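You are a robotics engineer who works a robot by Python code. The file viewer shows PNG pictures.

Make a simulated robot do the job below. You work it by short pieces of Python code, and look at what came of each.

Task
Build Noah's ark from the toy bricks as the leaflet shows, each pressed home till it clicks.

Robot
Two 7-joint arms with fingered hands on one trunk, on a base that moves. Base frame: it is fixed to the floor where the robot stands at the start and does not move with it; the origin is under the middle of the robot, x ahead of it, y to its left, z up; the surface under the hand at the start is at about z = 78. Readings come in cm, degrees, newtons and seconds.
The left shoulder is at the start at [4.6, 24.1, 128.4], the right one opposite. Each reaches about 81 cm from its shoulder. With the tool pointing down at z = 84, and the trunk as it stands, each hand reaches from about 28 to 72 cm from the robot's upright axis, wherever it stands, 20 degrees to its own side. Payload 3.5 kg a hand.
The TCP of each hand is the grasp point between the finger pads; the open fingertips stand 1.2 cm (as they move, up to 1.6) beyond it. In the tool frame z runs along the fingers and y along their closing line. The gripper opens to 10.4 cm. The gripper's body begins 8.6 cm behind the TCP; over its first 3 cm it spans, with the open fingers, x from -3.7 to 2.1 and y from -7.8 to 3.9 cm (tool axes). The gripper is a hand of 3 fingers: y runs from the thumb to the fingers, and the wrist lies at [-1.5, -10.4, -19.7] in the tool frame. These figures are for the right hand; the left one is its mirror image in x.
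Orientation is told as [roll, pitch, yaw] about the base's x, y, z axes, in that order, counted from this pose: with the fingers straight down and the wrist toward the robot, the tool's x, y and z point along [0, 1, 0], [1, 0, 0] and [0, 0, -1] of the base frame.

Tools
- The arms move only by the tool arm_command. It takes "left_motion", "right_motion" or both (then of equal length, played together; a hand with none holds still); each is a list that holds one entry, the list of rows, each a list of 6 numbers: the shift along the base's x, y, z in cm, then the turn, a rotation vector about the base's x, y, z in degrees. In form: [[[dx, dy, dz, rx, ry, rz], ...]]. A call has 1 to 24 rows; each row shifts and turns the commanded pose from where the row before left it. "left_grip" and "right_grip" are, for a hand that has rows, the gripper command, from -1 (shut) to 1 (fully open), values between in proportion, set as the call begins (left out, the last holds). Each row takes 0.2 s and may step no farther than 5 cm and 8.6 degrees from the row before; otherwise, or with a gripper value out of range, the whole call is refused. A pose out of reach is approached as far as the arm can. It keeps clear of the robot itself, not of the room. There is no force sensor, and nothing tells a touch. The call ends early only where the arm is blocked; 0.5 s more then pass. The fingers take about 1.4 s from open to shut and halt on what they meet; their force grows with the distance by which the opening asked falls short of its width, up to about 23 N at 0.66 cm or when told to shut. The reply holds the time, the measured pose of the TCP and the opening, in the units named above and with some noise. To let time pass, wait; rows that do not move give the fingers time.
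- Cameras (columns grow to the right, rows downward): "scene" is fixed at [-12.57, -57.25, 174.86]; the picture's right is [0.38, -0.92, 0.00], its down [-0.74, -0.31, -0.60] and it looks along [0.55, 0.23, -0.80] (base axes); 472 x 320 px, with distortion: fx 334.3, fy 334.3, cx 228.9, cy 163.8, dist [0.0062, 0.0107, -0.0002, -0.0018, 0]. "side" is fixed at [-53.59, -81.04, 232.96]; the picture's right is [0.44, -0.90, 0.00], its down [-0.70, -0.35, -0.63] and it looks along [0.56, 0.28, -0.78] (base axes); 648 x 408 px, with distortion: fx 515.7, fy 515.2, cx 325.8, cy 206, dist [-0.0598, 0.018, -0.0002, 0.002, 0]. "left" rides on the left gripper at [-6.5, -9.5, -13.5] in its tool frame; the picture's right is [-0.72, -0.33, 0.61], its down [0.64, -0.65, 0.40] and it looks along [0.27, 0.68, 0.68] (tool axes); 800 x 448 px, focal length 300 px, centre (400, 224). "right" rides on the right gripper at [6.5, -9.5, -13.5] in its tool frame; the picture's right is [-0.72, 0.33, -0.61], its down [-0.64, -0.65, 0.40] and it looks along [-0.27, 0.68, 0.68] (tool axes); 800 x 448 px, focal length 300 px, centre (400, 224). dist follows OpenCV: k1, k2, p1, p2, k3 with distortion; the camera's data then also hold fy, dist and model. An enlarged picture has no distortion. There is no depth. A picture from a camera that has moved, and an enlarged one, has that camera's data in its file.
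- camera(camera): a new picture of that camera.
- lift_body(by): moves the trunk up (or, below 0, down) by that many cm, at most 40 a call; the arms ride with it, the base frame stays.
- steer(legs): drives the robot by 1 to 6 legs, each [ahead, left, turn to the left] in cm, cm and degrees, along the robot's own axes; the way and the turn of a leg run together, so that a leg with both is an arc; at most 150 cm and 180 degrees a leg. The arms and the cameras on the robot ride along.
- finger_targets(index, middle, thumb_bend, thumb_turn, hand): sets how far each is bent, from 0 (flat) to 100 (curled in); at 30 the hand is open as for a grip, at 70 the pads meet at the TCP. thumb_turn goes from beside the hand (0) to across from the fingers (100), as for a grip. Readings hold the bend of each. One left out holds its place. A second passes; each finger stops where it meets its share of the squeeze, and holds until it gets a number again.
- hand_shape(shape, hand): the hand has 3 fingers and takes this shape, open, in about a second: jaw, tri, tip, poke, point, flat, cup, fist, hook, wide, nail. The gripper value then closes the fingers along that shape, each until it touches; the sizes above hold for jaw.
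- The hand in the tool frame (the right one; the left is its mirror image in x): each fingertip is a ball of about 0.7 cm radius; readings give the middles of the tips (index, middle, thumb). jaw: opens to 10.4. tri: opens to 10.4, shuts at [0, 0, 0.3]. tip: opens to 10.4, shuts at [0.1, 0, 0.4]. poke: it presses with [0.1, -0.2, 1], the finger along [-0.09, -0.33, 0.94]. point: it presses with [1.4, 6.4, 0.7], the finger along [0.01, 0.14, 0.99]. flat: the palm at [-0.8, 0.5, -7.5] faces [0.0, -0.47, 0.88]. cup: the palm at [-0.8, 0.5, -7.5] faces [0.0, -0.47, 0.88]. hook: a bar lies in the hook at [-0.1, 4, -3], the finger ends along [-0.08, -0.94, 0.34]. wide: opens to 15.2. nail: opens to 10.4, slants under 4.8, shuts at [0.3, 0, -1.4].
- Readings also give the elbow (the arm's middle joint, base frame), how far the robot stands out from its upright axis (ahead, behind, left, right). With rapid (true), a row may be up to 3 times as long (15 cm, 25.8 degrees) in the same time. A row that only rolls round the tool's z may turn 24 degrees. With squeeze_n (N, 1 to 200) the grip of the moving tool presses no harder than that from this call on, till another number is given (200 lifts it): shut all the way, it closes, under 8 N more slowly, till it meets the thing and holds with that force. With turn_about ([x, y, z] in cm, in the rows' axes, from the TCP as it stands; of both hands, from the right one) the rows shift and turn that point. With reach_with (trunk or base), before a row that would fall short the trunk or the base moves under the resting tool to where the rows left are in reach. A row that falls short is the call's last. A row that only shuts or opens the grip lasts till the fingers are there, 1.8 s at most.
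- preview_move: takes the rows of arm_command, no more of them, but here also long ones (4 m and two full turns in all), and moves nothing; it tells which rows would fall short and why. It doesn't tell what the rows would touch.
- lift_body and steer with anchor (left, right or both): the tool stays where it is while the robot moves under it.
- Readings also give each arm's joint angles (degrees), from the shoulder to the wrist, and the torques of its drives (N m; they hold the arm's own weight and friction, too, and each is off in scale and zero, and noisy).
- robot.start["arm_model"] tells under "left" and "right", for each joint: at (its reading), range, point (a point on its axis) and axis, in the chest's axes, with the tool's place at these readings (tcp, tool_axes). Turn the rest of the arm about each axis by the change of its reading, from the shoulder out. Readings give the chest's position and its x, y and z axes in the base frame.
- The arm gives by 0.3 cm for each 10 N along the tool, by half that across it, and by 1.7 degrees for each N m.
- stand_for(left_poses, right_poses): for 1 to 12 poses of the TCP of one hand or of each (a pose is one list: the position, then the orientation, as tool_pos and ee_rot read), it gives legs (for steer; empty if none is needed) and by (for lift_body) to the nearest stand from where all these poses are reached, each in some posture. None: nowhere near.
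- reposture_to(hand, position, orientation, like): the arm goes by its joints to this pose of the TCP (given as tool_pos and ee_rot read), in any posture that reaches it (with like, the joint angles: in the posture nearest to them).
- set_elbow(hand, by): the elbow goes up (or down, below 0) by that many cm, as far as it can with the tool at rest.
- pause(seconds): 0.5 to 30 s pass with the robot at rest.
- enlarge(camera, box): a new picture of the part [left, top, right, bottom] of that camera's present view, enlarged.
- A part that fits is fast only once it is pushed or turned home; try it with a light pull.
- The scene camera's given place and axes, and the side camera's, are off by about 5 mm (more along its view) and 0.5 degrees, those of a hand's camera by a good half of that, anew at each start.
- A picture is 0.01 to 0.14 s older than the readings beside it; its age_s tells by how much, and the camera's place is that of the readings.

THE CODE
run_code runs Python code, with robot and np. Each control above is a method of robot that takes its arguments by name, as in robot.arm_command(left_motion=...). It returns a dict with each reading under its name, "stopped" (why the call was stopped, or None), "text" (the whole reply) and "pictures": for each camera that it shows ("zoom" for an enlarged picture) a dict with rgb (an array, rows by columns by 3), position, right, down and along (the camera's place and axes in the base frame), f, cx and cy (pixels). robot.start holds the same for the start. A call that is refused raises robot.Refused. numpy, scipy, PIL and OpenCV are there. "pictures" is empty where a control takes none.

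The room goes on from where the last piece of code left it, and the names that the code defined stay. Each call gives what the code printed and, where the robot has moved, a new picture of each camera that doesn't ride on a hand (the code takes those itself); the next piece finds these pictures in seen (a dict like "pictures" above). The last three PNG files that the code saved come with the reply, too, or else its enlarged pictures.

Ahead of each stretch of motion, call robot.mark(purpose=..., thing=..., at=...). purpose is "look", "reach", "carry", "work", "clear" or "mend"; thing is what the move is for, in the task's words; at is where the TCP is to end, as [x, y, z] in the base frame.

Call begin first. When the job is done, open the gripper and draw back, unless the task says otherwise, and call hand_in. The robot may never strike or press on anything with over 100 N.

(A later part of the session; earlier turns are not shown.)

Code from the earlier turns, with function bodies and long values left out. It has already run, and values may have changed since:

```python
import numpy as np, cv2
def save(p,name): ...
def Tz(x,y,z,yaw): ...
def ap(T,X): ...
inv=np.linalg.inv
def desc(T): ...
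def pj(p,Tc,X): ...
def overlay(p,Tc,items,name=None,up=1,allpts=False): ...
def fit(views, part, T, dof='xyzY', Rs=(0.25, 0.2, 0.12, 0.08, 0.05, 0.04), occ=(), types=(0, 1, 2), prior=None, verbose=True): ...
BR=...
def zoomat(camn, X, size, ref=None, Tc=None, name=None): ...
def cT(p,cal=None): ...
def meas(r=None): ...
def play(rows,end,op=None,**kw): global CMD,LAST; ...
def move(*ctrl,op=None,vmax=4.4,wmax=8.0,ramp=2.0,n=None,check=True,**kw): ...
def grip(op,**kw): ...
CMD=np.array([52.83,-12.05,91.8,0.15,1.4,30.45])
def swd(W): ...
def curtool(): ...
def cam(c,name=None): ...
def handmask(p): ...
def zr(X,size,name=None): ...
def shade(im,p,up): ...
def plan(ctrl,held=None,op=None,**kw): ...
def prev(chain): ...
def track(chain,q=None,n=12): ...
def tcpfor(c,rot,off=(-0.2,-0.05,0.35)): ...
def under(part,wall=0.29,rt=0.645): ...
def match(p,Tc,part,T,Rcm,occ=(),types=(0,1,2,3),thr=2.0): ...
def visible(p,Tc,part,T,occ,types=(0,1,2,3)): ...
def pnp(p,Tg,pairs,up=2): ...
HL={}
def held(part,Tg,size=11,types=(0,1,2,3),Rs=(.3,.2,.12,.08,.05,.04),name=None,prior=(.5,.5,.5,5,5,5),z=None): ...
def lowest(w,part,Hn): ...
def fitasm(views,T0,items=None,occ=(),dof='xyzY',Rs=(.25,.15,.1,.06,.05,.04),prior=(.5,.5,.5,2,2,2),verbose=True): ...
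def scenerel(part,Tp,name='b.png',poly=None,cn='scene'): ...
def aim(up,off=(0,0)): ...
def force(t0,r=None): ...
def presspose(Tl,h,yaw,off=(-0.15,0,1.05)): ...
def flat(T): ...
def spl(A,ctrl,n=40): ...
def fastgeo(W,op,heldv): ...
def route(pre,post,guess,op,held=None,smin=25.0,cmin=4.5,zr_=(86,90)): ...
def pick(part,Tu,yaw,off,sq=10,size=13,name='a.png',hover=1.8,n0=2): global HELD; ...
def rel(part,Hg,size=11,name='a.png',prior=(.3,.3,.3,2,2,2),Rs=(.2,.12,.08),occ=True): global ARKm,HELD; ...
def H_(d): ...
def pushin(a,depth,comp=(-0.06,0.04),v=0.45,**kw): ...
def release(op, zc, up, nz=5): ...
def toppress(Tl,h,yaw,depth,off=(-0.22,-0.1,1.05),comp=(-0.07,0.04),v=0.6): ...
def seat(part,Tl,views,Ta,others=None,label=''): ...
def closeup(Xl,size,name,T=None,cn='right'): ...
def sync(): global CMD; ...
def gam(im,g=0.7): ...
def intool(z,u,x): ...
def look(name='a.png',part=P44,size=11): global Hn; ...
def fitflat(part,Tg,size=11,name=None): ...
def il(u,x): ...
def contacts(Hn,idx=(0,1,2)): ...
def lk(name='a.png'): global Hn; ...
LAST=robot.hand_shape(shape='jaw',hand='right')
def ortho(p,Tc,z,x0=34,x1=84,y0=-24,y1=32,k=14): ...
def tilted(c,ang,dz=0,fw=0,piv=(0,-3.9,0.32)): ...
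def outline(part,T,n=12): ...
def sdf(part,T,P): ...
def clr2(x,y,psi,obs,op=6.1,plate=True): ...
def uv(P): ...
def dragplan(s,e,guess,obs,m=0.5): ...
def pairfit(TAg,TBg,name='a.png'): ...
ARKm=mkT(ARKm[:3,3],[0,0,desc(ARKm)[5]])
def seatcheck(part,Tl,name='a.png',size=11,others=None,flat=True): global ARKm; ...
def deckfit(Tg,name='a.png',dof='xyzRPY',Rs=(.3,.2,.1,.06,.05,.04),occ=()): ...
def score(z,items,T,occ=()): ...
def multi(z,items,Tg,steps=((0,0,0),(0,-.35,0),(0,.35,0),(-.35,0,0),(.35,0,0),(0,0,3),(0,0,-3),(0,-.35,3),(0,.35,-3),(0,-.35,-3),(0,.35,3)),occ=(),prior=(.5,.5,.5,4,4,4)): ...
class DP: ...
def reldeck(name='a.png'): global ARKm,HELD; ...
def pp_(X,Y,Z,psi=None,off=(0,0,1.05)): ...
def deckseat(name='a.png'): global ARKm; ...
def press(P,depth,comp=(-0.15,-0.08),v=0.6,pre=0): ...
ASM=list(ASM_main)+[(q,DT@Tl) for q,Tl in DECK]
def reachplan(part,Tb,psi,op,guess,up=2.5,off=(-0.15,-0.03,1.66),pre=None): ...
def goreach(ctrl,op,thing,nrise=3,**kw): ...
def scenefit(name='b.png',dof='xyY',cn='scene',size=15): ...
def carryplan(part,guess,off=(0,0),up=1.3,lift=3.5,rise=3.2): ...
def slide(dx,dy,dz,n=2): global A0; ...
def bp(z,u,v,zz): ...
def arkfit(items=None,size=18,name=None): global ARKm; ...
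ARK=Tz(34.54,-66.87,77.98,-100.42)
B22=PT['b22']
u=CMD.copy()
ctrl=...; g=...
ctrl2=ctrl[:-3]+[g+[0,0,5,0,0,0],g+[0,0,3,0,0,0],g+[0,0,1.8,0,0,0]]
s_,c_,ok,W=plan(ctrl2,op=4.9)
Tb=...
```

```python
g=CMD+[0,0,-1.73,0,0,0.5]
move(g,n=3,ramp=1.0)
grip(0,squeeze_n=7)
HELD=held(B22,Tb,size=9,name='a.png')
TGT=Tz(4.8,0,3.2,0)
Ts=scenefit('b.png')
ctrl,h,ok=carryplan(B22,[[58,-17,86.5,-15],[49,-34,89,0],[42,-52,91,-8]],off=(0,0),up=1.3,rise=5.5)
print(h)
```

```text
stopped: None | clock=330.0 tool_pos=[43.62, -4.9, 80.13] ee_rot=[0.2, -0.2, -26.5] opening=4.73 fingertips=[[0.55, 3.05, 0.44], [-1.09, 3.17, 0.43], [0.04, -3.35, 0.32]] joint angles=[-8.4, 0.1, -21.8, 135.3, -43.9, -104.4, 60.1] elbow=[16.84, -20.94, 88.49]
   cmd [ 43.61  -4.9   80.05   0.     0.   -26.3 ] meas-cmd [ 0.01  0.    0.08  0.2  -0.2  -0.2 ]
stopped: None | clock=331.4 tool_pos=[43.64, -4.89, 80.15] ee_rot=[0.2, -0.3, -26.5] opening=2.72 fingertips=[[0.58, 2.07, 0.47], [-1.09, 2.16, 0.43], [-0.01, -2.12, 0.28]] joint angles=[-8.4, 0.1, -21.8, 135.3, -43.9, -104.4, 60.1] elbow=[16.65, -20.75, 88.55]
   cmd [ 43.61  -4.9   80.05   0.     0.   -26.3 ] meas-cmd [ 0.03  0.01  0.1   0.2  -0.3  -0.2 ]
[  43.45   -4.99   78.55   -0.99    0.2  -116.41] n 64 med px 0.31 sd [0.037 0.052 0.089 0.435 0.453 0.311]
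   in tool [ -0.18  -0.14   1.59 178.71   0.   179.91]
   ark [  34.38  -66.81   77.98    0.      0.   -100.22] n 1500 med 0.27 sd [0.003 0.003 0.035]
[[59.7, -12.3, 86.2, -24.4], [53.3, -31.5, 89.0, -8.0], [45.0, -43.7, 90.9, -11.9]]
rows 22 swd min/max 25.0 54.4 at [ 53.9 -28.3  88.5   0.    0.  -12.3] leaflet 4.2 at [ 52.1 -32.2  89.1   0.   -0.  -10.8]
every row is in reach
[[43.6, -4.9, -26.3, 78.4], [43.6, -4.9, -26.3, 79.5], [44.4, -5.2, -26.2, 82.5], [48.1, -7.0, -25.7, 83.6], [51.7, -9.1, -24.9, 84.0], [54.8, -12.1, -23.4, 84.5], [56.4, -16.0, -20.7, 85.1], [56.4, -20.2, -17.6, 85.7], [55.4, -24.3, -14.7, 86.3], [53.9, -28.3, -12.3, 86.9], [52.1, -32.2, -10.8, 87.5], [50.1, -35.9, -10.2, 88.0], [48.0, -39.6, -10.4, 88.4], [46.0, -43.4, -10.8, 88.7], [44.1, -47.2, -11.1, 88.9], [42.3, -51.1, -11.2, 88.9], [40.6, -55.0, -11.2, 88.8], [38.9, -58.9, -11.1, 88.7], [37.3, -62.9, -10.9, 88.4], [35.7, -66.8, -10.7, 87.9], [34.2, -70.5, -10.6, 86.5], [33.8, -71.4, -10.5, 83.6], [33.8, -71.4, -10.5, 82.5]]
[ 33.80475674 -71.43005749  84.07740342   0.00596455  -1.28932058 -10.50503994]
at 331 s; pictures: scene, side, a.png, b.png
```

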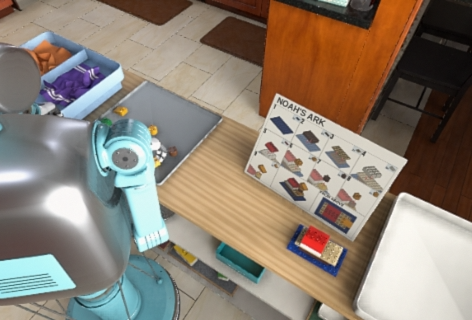

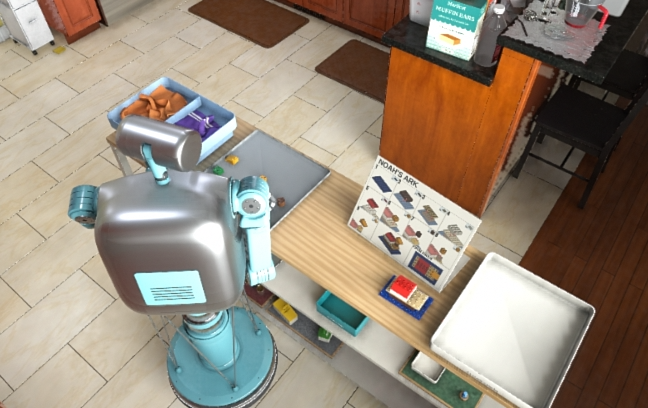

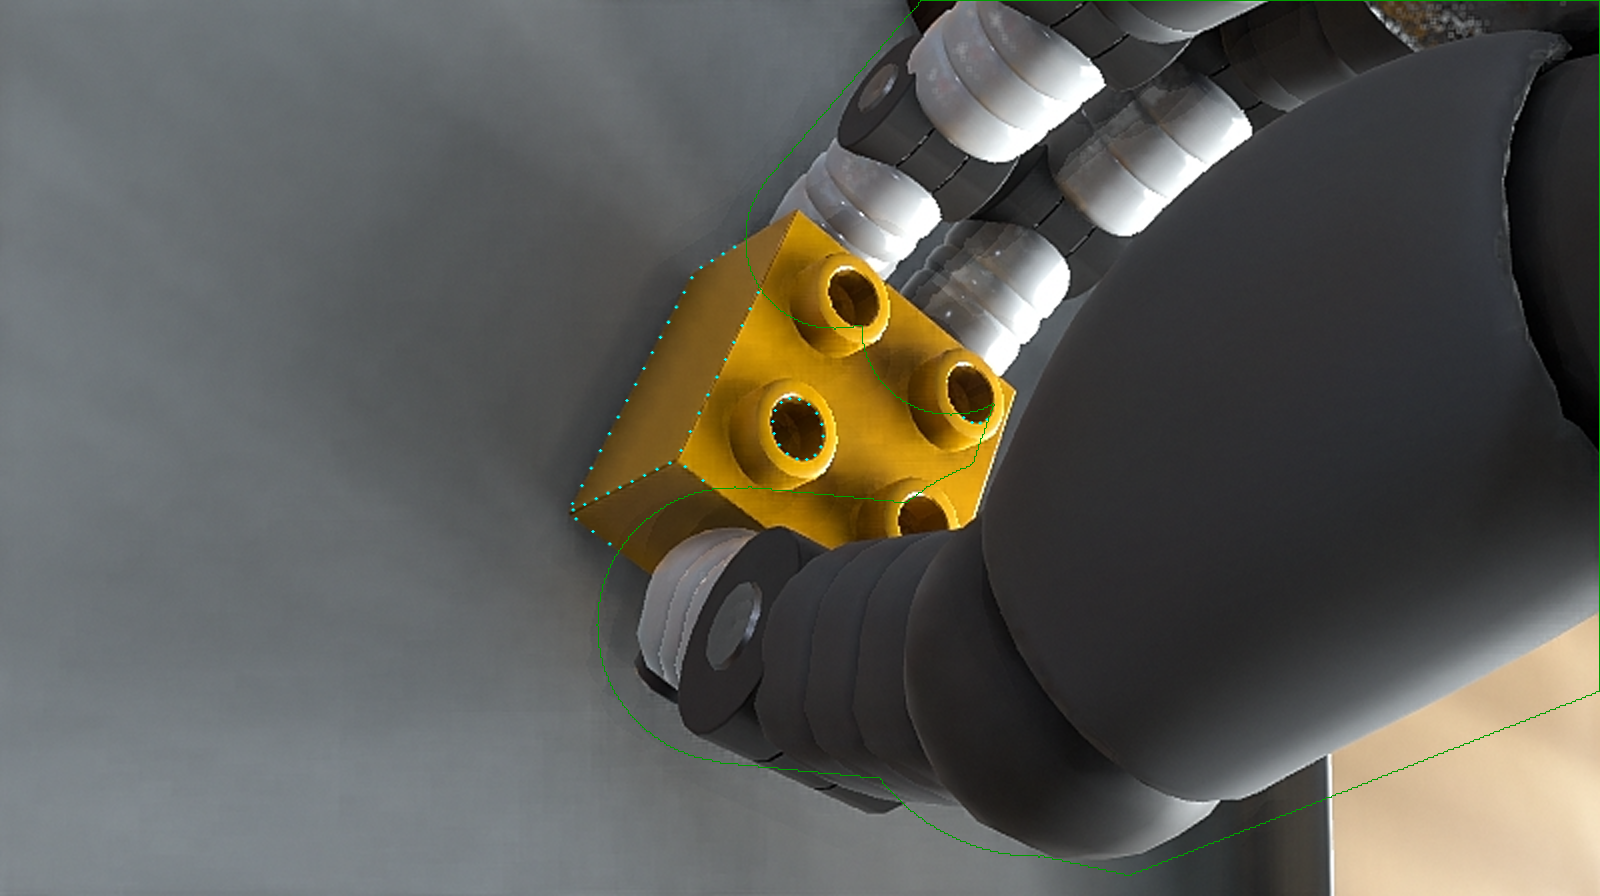

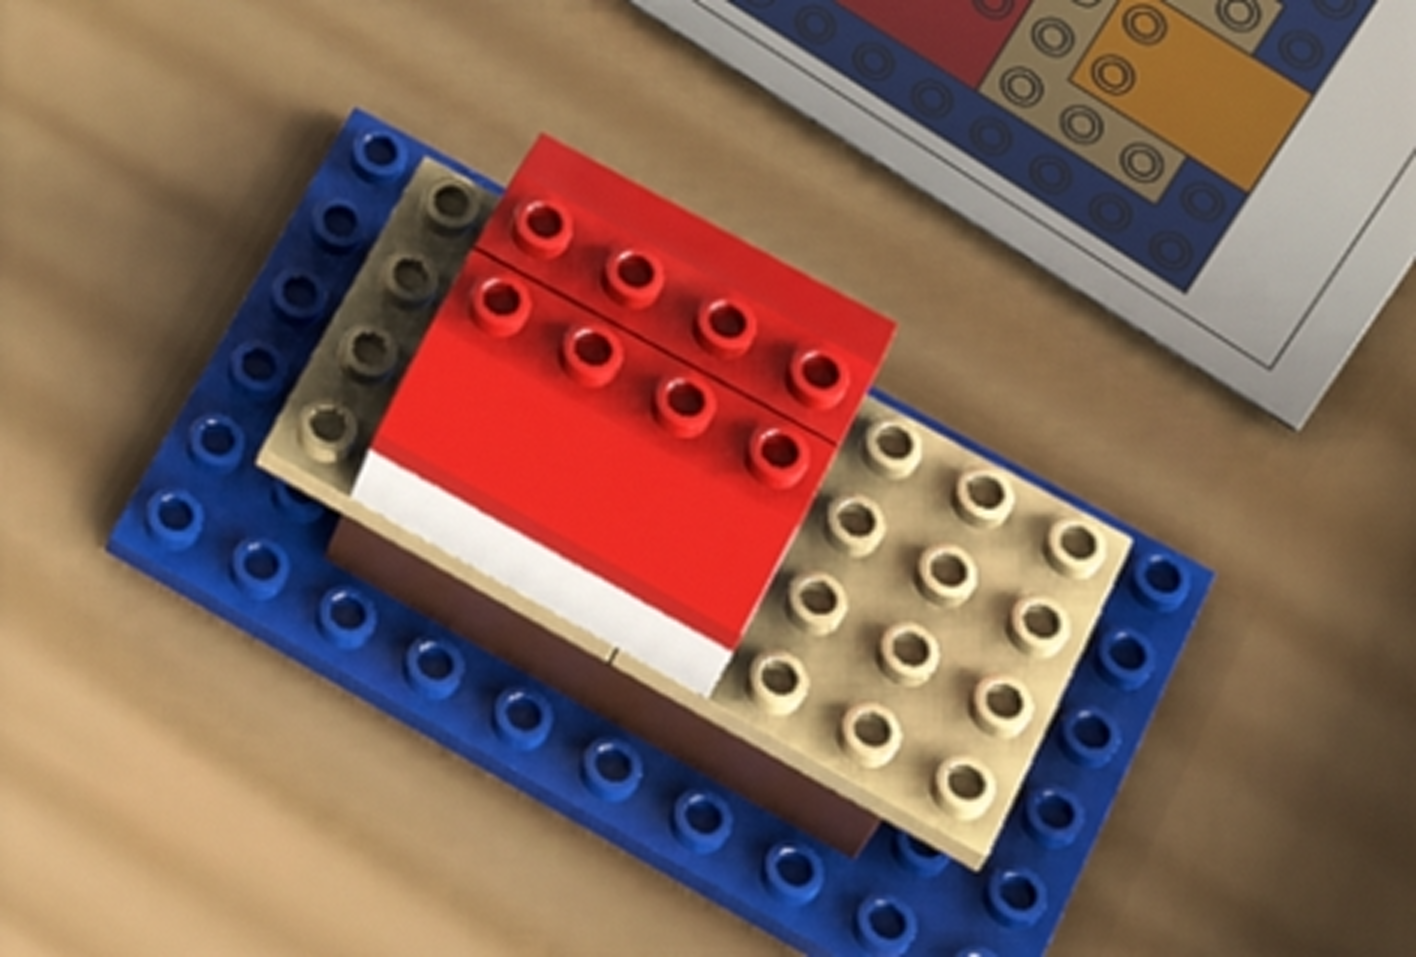

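```python
def tight(z,thr=0.38):
    p=dict(z);h,w=p['rgb'].shape[:2];s=p['f']/300.3;m=np.zeros((h,w),np.uint8)
    def q(u): return (np.array(u,float)-[400,224])*s+[p['cx'],p['cy']]
    cv2.fillPoly(m,[q([(468,160),(520,150),(600,180),(730,220),(800,220),(800,448),(640,448),(535,325),(470,350),(440,362),(410,355),(408,310),(423,268),(458,238),(478,226),(466,200)]).astype(np.int32)],1)
    u=pj(p,cT(p),ap(p['tool'],p['tips']));I=lambda v:tuple(int(x) for x in v)
    cv2.line(m,I(q((425,325))),I(u[2]+[0,3*s]),1,int(46*s));cv2.circle(m,I(q((425,325))),int(34*s),1,-1)
    rgb=cv2.GaussianBlur(p['rgb'],(0,0),1).astype(float);sat=(rgb.max(2)-rgb.min(2))/(rgb.max(2)+4)
    low=cv2.morphologyEx(((sat<thr)&(m>0)).astype(np.uint8),cv2.MORPH_OPEN,np.ones((7,7),np.uint8))
    p['mask']=cv2.dilate(low,cv2.getStructuringElement(cv2.MORPH_ELLIPSE,(13,13)))>0;return p
z=tight(HL['z']);T=fit([(z,cT(z))],B22,curtool()@HELD,dof='xyzRPY',types=(0,1,2,3),prior=(.5,.5,.5,5,5,5),Rs=(.1,.08,.05,.04))
save(shade(overlay(z,cT(z),[(B22,T)],None,2),z,2),'a.png');print(desc(inv(curtool())@T))
T2=fit([(z,cT(z))],B22,curtool()@HELD,dof='xyzRPY',types=(0,1),prior=(.5,.5,.5,5,5,5),Rs=(.1,.08,.05,.04));print(desc(inv(curtool())@T2))
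```

```text
[  43.45   -5.01   78.51   -1.28    0.19 -116.3 ] n 123 med px 0.37 sd [0.033 0.038 0.054 0.283 0.416 0.268]
[ -0.2   -0.12   1.64 178.42   0.01 179.8 ]
[  43.47   -5.03   78.49   -1.07    0.2  -116.31] n 105 med px 0.36 sd [0.044 0.057 0.069 0.416 0.479 0.279]
[ -0.21  -0.1    1.66 178.63   0.   179.81]
at 331 s; pictures: a.png
```

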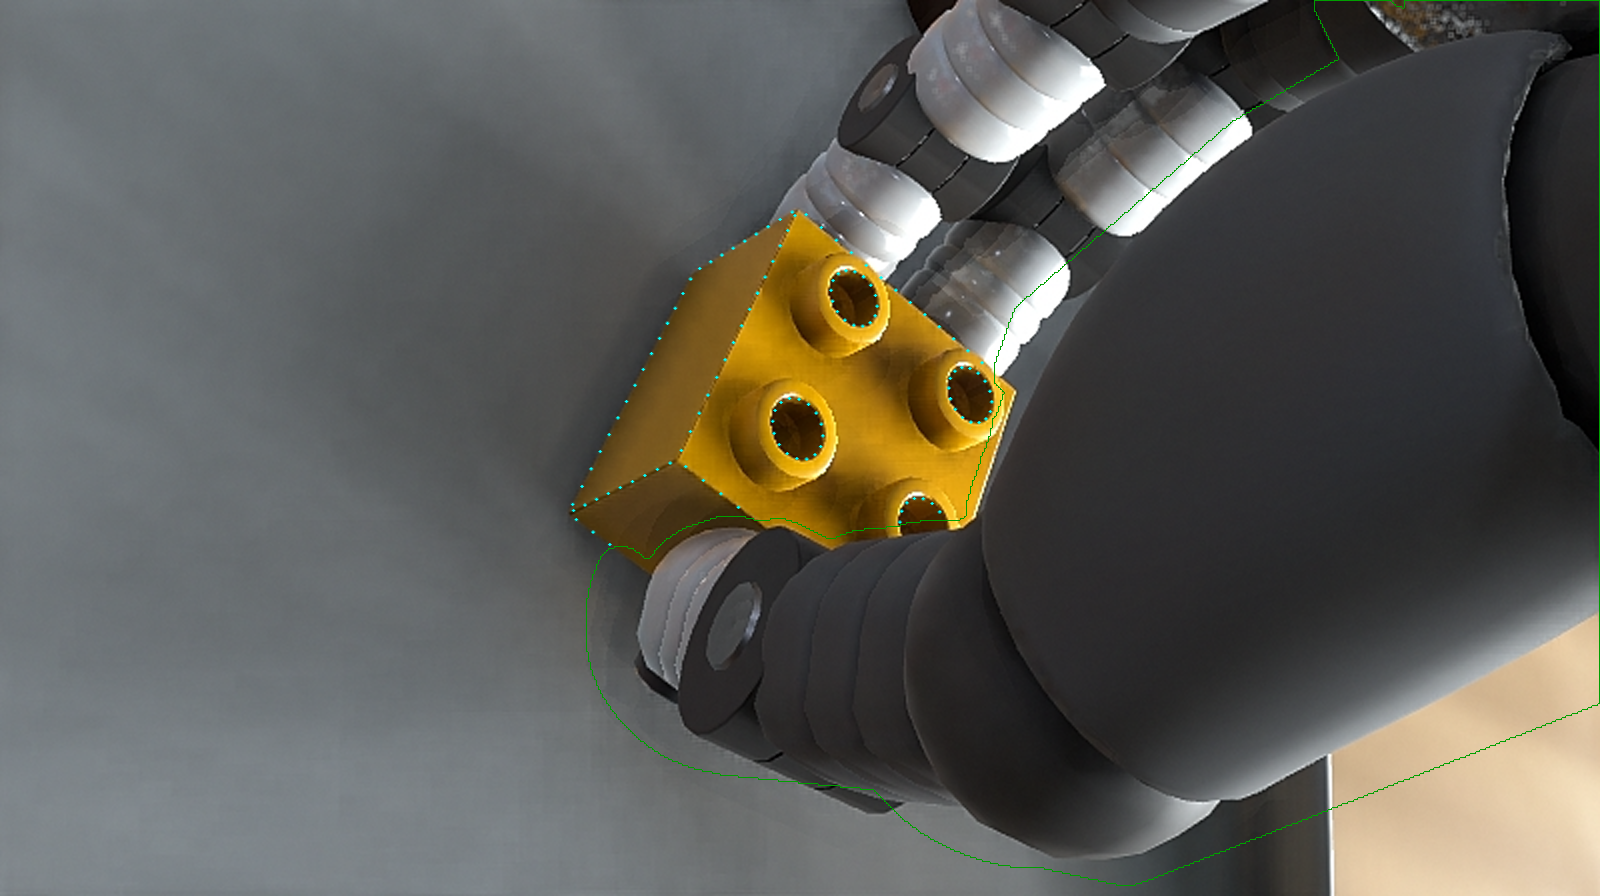

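```python
CAMt=np.array([6.5,-9.5,-13.5])
def deepen(H,dz):
    H=H.copy();r=H[:3,3]+[0,0,-1]-CAMt;H[:3,3]+=r/r[2]*dz;return H
def rel2(part,Hg,size=9,name='a.png',dz=0.05,prior=(.3,.3,.3,2,2,2),Rs=(.2,.12,.08),thr=.38,types=(0,1,2,3)):
    global ARKm,HELD
    cam('right');Tt=curtool();Tg=Tt@Hg;z=zr(ap(Tg,[0,0,1]),size);zt=tight(z,thr);z2_=zr(ap(ARK,[0,0,2])*.5+Tg[:3,3]*.5,20)
    oc=[(q,ARK@Tl) for q,Tl in ASM]
    Tp=fit([(zt,cT(z))],part,Tg,dof='xyzY',prior=prior,Rs=Rs,types=(0,),occ=oc,verbose=False)
    Tp=fit([(zt,cT(z))],part,Tp,dof='xyzRPY',prior=prior,Rs=(.08,.06,.05),types=(0,1),occ=oc,verbose=False)
    Tp=fit([(zt,cT(z))],part,Tp,dof='xyzRPY',prior=prior,Rs=(.05,.04,.04),occ=oc,types=types)
    Ta=fitasm([(z2_,cT(z2_))],ARK,occ=[(part,Tp)],dof='xyY',Rs=(.4,.3,.2),verbose=False)
    Ta=fitasm([(z,cT(z)),(z2_,cT(z2_))],Ta,occ=[(part,Tp)],dof='xyzRPY',prior=(.5,.5,.5,.15,.15,2))
    HELD=deepen(inv(Tt)@Tp,dz);Tp=Tt@HELD;ARKm=Ta;Rl=inv(Ta)@Tp;print('   held',desc(HELD),'\n   REL',desc(Rl),'target',desc(TGT))
    im=overlay(z,cT(z),[(q,Ta@Tl) for q,Tl in ASM]+[(part,Tp)],None,2);save(im,name);HL.update(z=z,z2=z2_,Tp=Tp)
    return Rl
HELD=deepen(inv(curtool())@T2,0.05);print(desc(HELD))
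ctrl,h,ok=carryplan(B22,[[58,-17,86.5,-15],[49,-34,89,0],[42,-52,91,-8]],off=(0,0),up=1.3,rise=5.5)
if ok:
    robot.mark(purpose='carry',thing='yellow 2x2 brick',at=[round(v,1) for v in (h[:3]-[0,0,1.0])])
    move(*ctrl,ramp=2.5)
    t0=LAST['right_joint torques']
    Rl=rel2(B22,HELD)
```

```text
[ -0.23  -0.06   1.71 178.63   0.   179.81]
[[59.7, -12.3, 86.2, -24.4], [53.4, -31.5, 89.0, -8.1], [45.0, -43.6, 90.9, -12.0]]
rows 22 swd min/max 25.0 54.3 at [ 53.9 -28.3  88.5   0.    0.  -12.4] leaflet 4.2 at [ 52.1 -32.1  89.1   0.   -0.  -10.9]
every row is in reach
[[43.6, -4.9, -26.3, 78.3], [43.6, -4.9, -26.3, 79.4], [44.4, -5.2, -26.2, 82.4], [48.1, -7.0, -25.8, 83.4], [51.7, -9.1, -24.9, 83.9], [54.8, -12.1, -23.4, 84.4], [56.4, -16.0, -20.8, 85.0], [56.4, -20.2, -17.7, 85.6], [55.4, -24.3, -14.8, 86.2], [53.9, -28.3, -12.4, 86.8], [52.1, -32.1, -10.9, 87.4], [50.1, -35.9, -10.4, 87.9], [48.0, -39.6, -10.5, 88.3], [46.0, -43.3, -10.9, 88.6], [44.1, -47.2, -11.2, 88.8], [42.2, -51.0, -11.3, 88.8], [40.5, -55.0, -11.3, 88.8], [38.8, -58.9, -11.2, 88.6], [37.2, -62.8, -11.0, 88.4], [35.6, -66.8, -10.8, 87.9], [34.1, -70.5, -10.7, 86.5], [33.7, -71.4, -10.6, 83.6], [33.7, -71.4, -10.6, 82.5]]
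stopped: None | clock=336.2 tool_pos=[33.8, -71.29, 84.24] ee_rot=[-0.1, -1.3, -11.0] opening=2.79 fingertips=[[0.57, 1.98, 0.41], [-1.05, 2.09, 0.47], [0.03, -2.2, 0.27]] joint angles=[-41.2, 31.3, 103.8, 55.4, 74.6, -76.4, -61.5] elbow=[14.77, -43.81, 102.85]
   cmd [ 33.74 -71.37  84.19   0.01  -1.37 -10.61] meas-cmd [ 0.06  0.08  0.05 -0.11  0.07 -0.39]
[  33.68  -71.43   82.58    0.37    1.06 -101.43] n 125 med px 0.31 sd [0.044 0.031 0.055 0.274 0.401 0.254]
   ark [  34.38  -66.81   78.03   -0.02   -0.15 -100.3 ] n 1632 med 0.33 sd [0.004 0.004 0.008 0.047 0.053 0.031]
   held [  -0.18   -0.1     1.71  179.07   -1.15 -179.55] 
   REL [ 4.71  0.17  4.49  0.38  1.22 -1.13] target [4.8 0.  3.2 0.  0.  0. ]
at 336 s; pictures: scene, side, a.png
```

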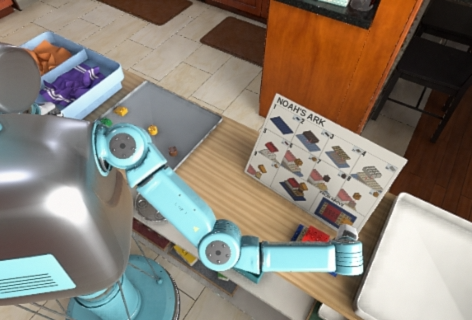

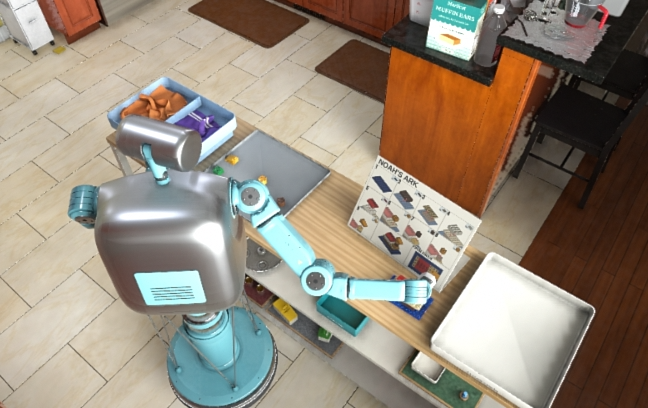

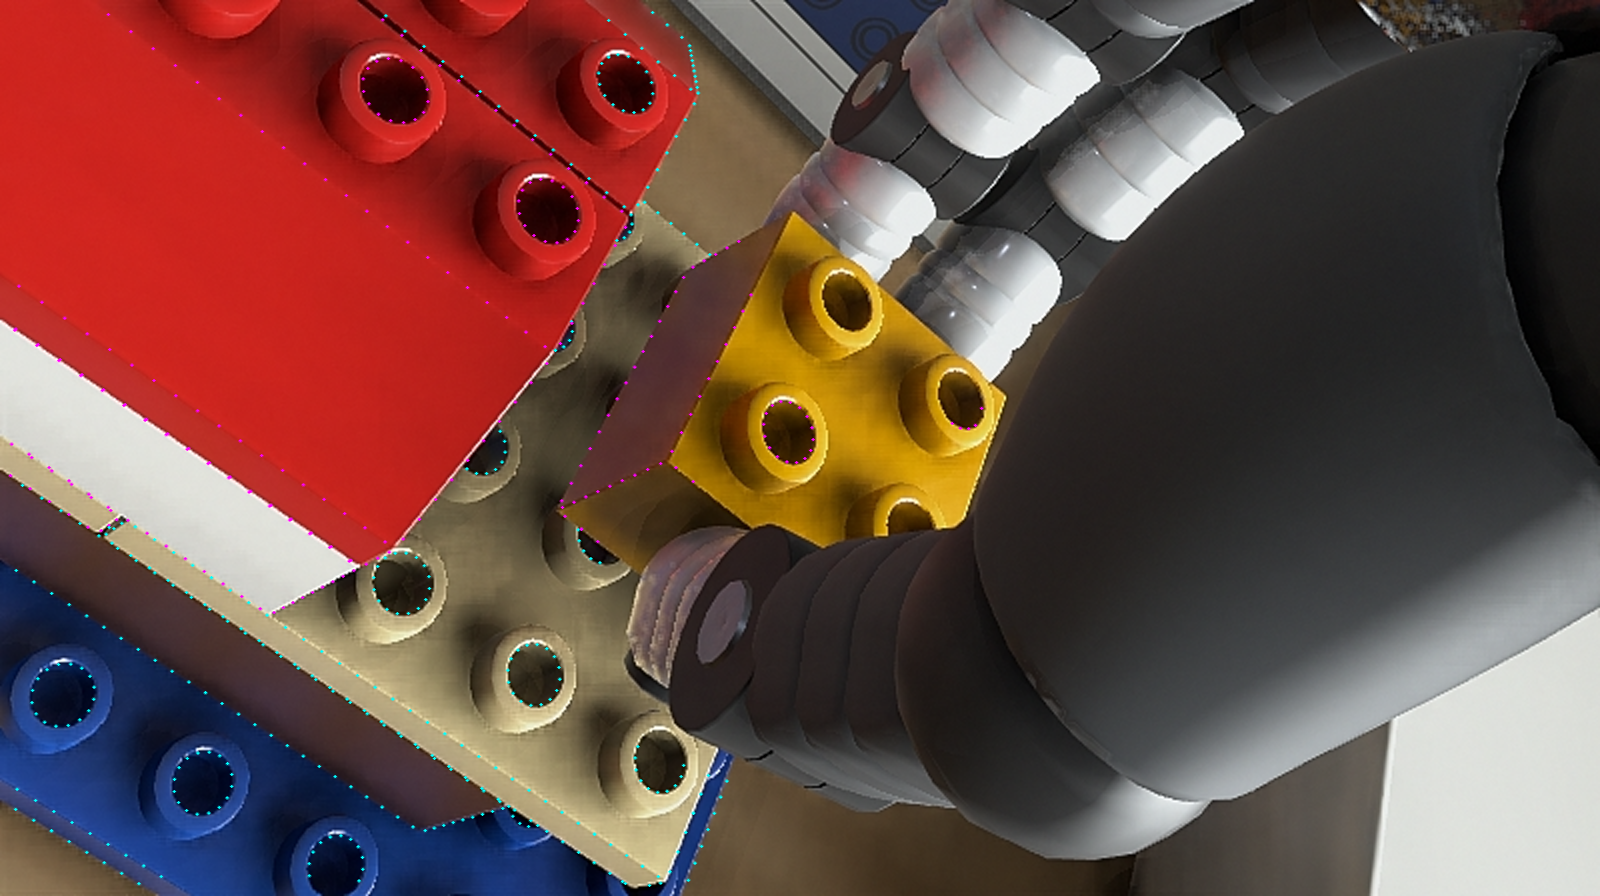

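```python
a=aim(0.58,(-0.02,0));print(a-CMD)
move(a,n=3,ramp=1,check=False)
Rl=rel2(B22,deepen(HELD,-.05));print(force(t0))
```

```text
[-0.16276703 -0.00979132 -0.71400148 -1.21235044  0.39607592  1.15698114]
stopped: None | clock=337.0 tool_pos=[33.47, -71.27, 83.47] ee_rot=[-1.1, -1.0, -9.7] opening=2.79 fingertips=[[0.57, 1.98, 0.41], [-1.05, 2.09, 0.47], [0.03, -2.2, 0.27]] joint angles=[-40.8, 30.9, 103.3, 55.0, 74.5, -75.7, -63.7] elbow=[15.15, -43.52, 102.78]
   cmd [ 33.57 -71.38  83.48  -1.21  -0.98  -9.45] meas-cmd [-0.1   0.11 -0.01  0.11 -0.02 -0.25]
[  33.33  -71.44   81.83    0.07   -0.04 -100.08] n 125 med px 0.43 sd [0.046 0.032 0.057 0.289 0.428 0.282]
   ark [  34.29  -66.77   77.98   -0.09   -0.04 -100.18] n 1576 med 0.33 sd [0.003 0.004 0.008 0.047 0.053 0.032]
   held [  -0.18   -0.11    1.69  179.07   -1.06 -179.62] 
   REL [ 4.79 -0.09  3.79  0.17  0.01  0.1 ] target [4.8 0.  3.2 0.  0.  0. ]
(array([-0.2, -0.1,  0.3]), 0.3)
at 337 s; pictures: scene, side, a.png
```

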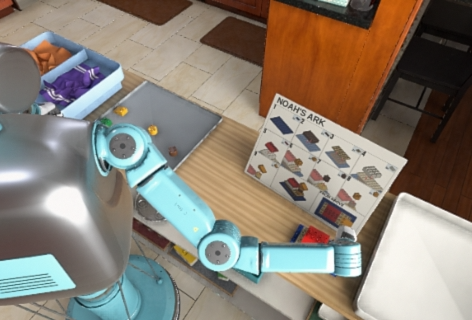

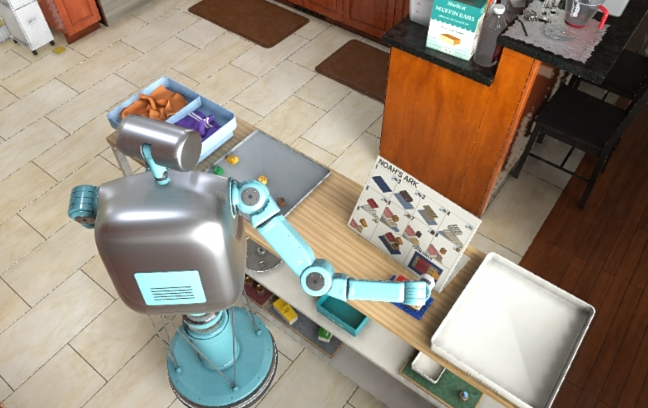

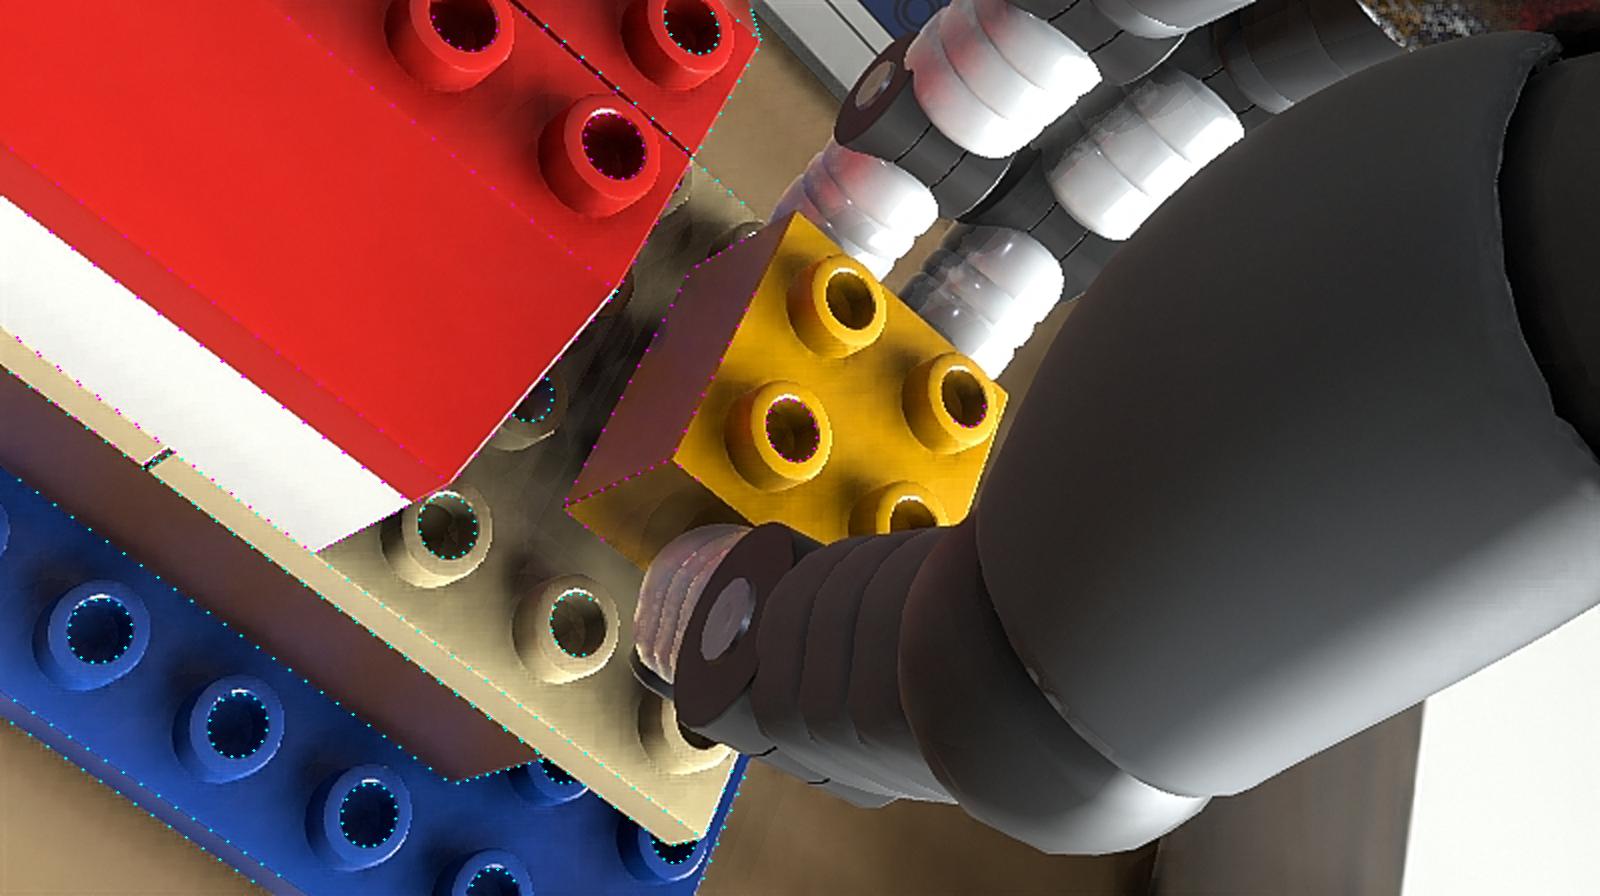

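```python
t0=LAST['right_joint torques']
A0=aim(0.43,(-0.02,-0.02));print(A0-CMD)
pushin(A0,0.55,comp=(-0.06,0.04))
Rl=rel2(B22,deepen(HELD,-.05))
```

```text
[ 0.07694394 -0.00272978 -0.16390881 -0.00417241  0.16595397 -0.09700725]
stopped: None | clock=338.3 tool_pos=[33.68, -71.36, 83.12] ee_rot=[-1.2, -1.3, -9.9] opening=2.83 fingertips=[[0.57, 1.98, 0.41], [-1.05, 2.09, 0.47], [0.03, -2.2, 0.27]] joint angles=[-40.4, 31.1, 103.0, 54.1, 74.4, -75.1, -64.2] elbow=[15.15, -43.5, 102.34]
   cmd [ 33.62 -71.36  82.77  -1.21  -0.81  -9.55] meas-cmd [ 0.06 -0.    0.35  0.01 -0.49 -0.35]
   force (array([ 2.2, -1.8, -7.8]), -5.5)
[  33.53  -71.52   81.56    0.27   -0.02 -100.51] n 125 med px 0.28 sd [0.04  0.028 0.049 0.278 0.37  0.266]
   ark [  34.41  -66.82   78.03    0.08   -0.07 -100.36] n 1532 med 0.32 sd [0.003 0.004 0.008 0.047 0.054 0.032]
   held [  -0.17   -0.13    1.61  178.96   -1.17 -179.39] 
   REL [ 4.81  0.01  3.48  0.19  0.05 -0.15] target [4.8 0.  3.2 0.  0.  0. ]
at 338 s; pictures: scene, side, a.png
```

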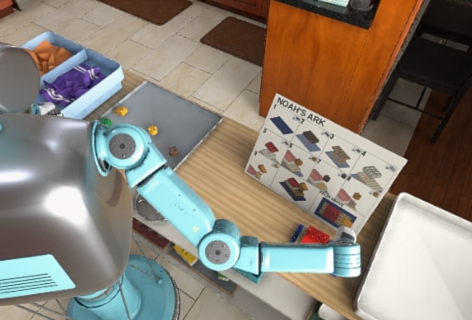

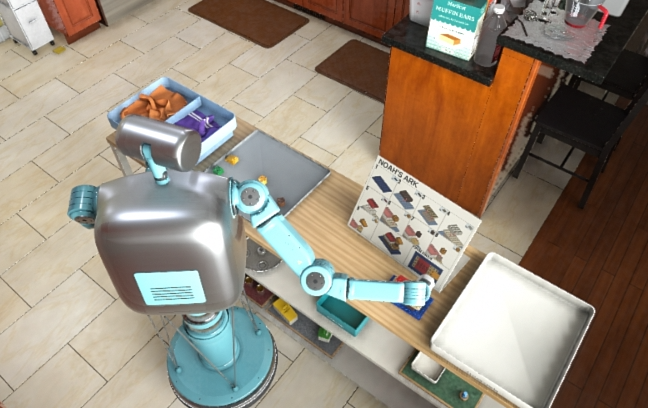

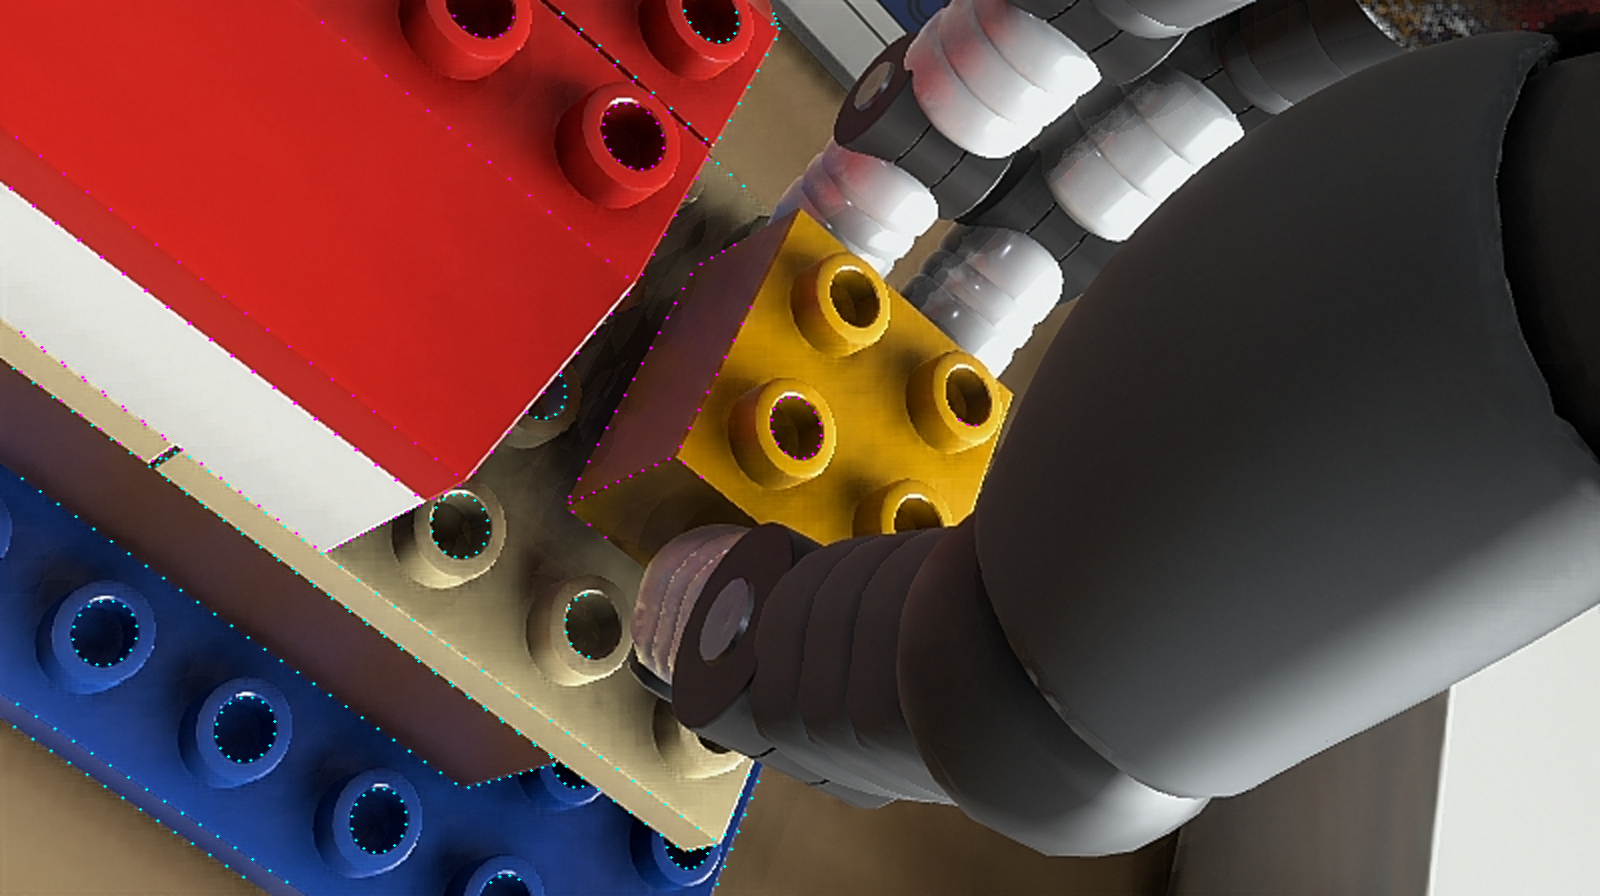

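```python
ARK=Tz(34.38,-66.81,77.98,-100.3)
P=pp_(4.72,0.0,5.09,psi=-9.9,off=(-0.2,0.05,1.05));print(P)
robot.mark(purpose='work',thing='yellow 2x2 brick',at=[round(v,1) for v in P[:3]])
release(4.2,83.1,[P+[0,0,1.0,0,0,0]],nz=2)
t0=LAST['right_joint torques']
play([[0.]*6]*4,CMD,0,squeeze_n=200)
print(np.round(ap(inv(ARK)@curtool(),LAST['right_fingertips']),2))
if LAST['right_opening']<0.3:
    press(P,1.6,comp=(-0.06,-0.05))
    g=seatcheck(B22,TGT,'a.png',size=9);print(np.round(ap(inv(ARKm)@curtool(),LAST['right_fingertips']),2))
    closeup([3.4,-1.2,3.4],3.5,'b.png')
```

```text
[ 33.5211839  -71.24831906  84.525        0.           0.          -9.9       ]
stopped: None | clock=339.0 tool_pos=[33.78, -71.5, 83.18] ee_rot=[-1.2, -0.9, -9.9] opening=2.83 fingertips=[[0.57, 1.98, 0.41], [-1.05, 2.09, 0.47], [0.03, -2.2, 0.27]] joint angles=[-40.5, 31.3, 103.0, 54.0, 74.4, -75.3, -64.1] elbow=[15.33, -43.63, 102.48]
   cmd [ 33.65 -71.38  83.1   -1.21  -0.81  -9.55] meas-cmd [ 0.13 -0.12  0.08  0.01 -0.09 -0.35]
stopped: None | clock=341.2 tool_pos=[33.54, -71.11, 85.55] ee_rot=[0.2, -0.1, -10.1] opening=4.1 fingertips=[[0.68, 2.79, 0.38], [-1.05, 2.87, 0.37], [0.02, -2.91, 0.21]] joint angles=[-43.3, 31.8, 104.4, 56.2, 75.3, -78.6, -60.4] elbow=[14.88, -44.18, 103.9]
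   cmd [ 33.52 -71.25  85.52   0.     0.    -9.9 ] meas-cmd [ 0.02  0.14  0.02  0.2  -0.1  -0.2 ]
stopped: None | clock=343.9 tool_pos=[33.54, -71.1, 85.54] ee_rot=[0.3, -0.1, -10.1] opening=0.0 fingertips=[[0.62, 0.39, 0.39], [-0.96, 0.06, 0.31], [-0.08, -0.31, 0.16]] joint angles=[-43.3, 31.8, 104.4, 56.2, 75.3, -78.6, -60.4] elbow=[14.88, -44.18, 103.9]
   cmd [ 33.52 -71.25  85.52   0.     0.    -9.9 ] meas-cmd [ 0.02  0.15  0.02  0.3  -0.1  -0.2 ]
[[ 3.75  0.33  7.17]
 [ 5.33  0.    7.25]
 [ 4.45 -0.37  7.4 ]]
stopped: None | clock=345.6 tool_pos=[33.83, -71.31, 84.69] ee_rot=[-0.1, -1.1, -9.9] opening=0.0 fingertips=[[0.62, 0.02, 0.3], [-1.15, 0.11, 0.26], [-0.29, -0.41, 0.26]] joint angles=[-41.9, 32.3, 103.6, 53.9, 75.4, -76.8, -62.8] elbow=[15.65, -43.98, 103.32]
   cmd [ 33.46 -71.14  82.93   0.     0.    -9.9 ] meas-cmd [ 0.37 -0.17  1.76 -0.1  -1.1   0.  ]
   force (array([  0.1,   3.7, -30.9]), -32.3)
   ark [  34.35  -66.87   78.1    -0.11    0.07 -100.48] n 1654 med 0.33 sd [0.003 0.003 0.007 0.043 0.05  0.03 ]
   seat  [ 4.8   0.    3.15 -0.99 -0.13 -0.  ] gap min/max [-0.066 -0.034]
   in tool [  -0.34   -0.36    3.39  178.79   -0.15 -179.42]
[[ 3.83  0.3   6.29]
 [ 5.6   0.41  6.34]
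 [ 4.74 -0.12  6.32]]
at 348 s; pictures: scene, side, a.png, b.png
```

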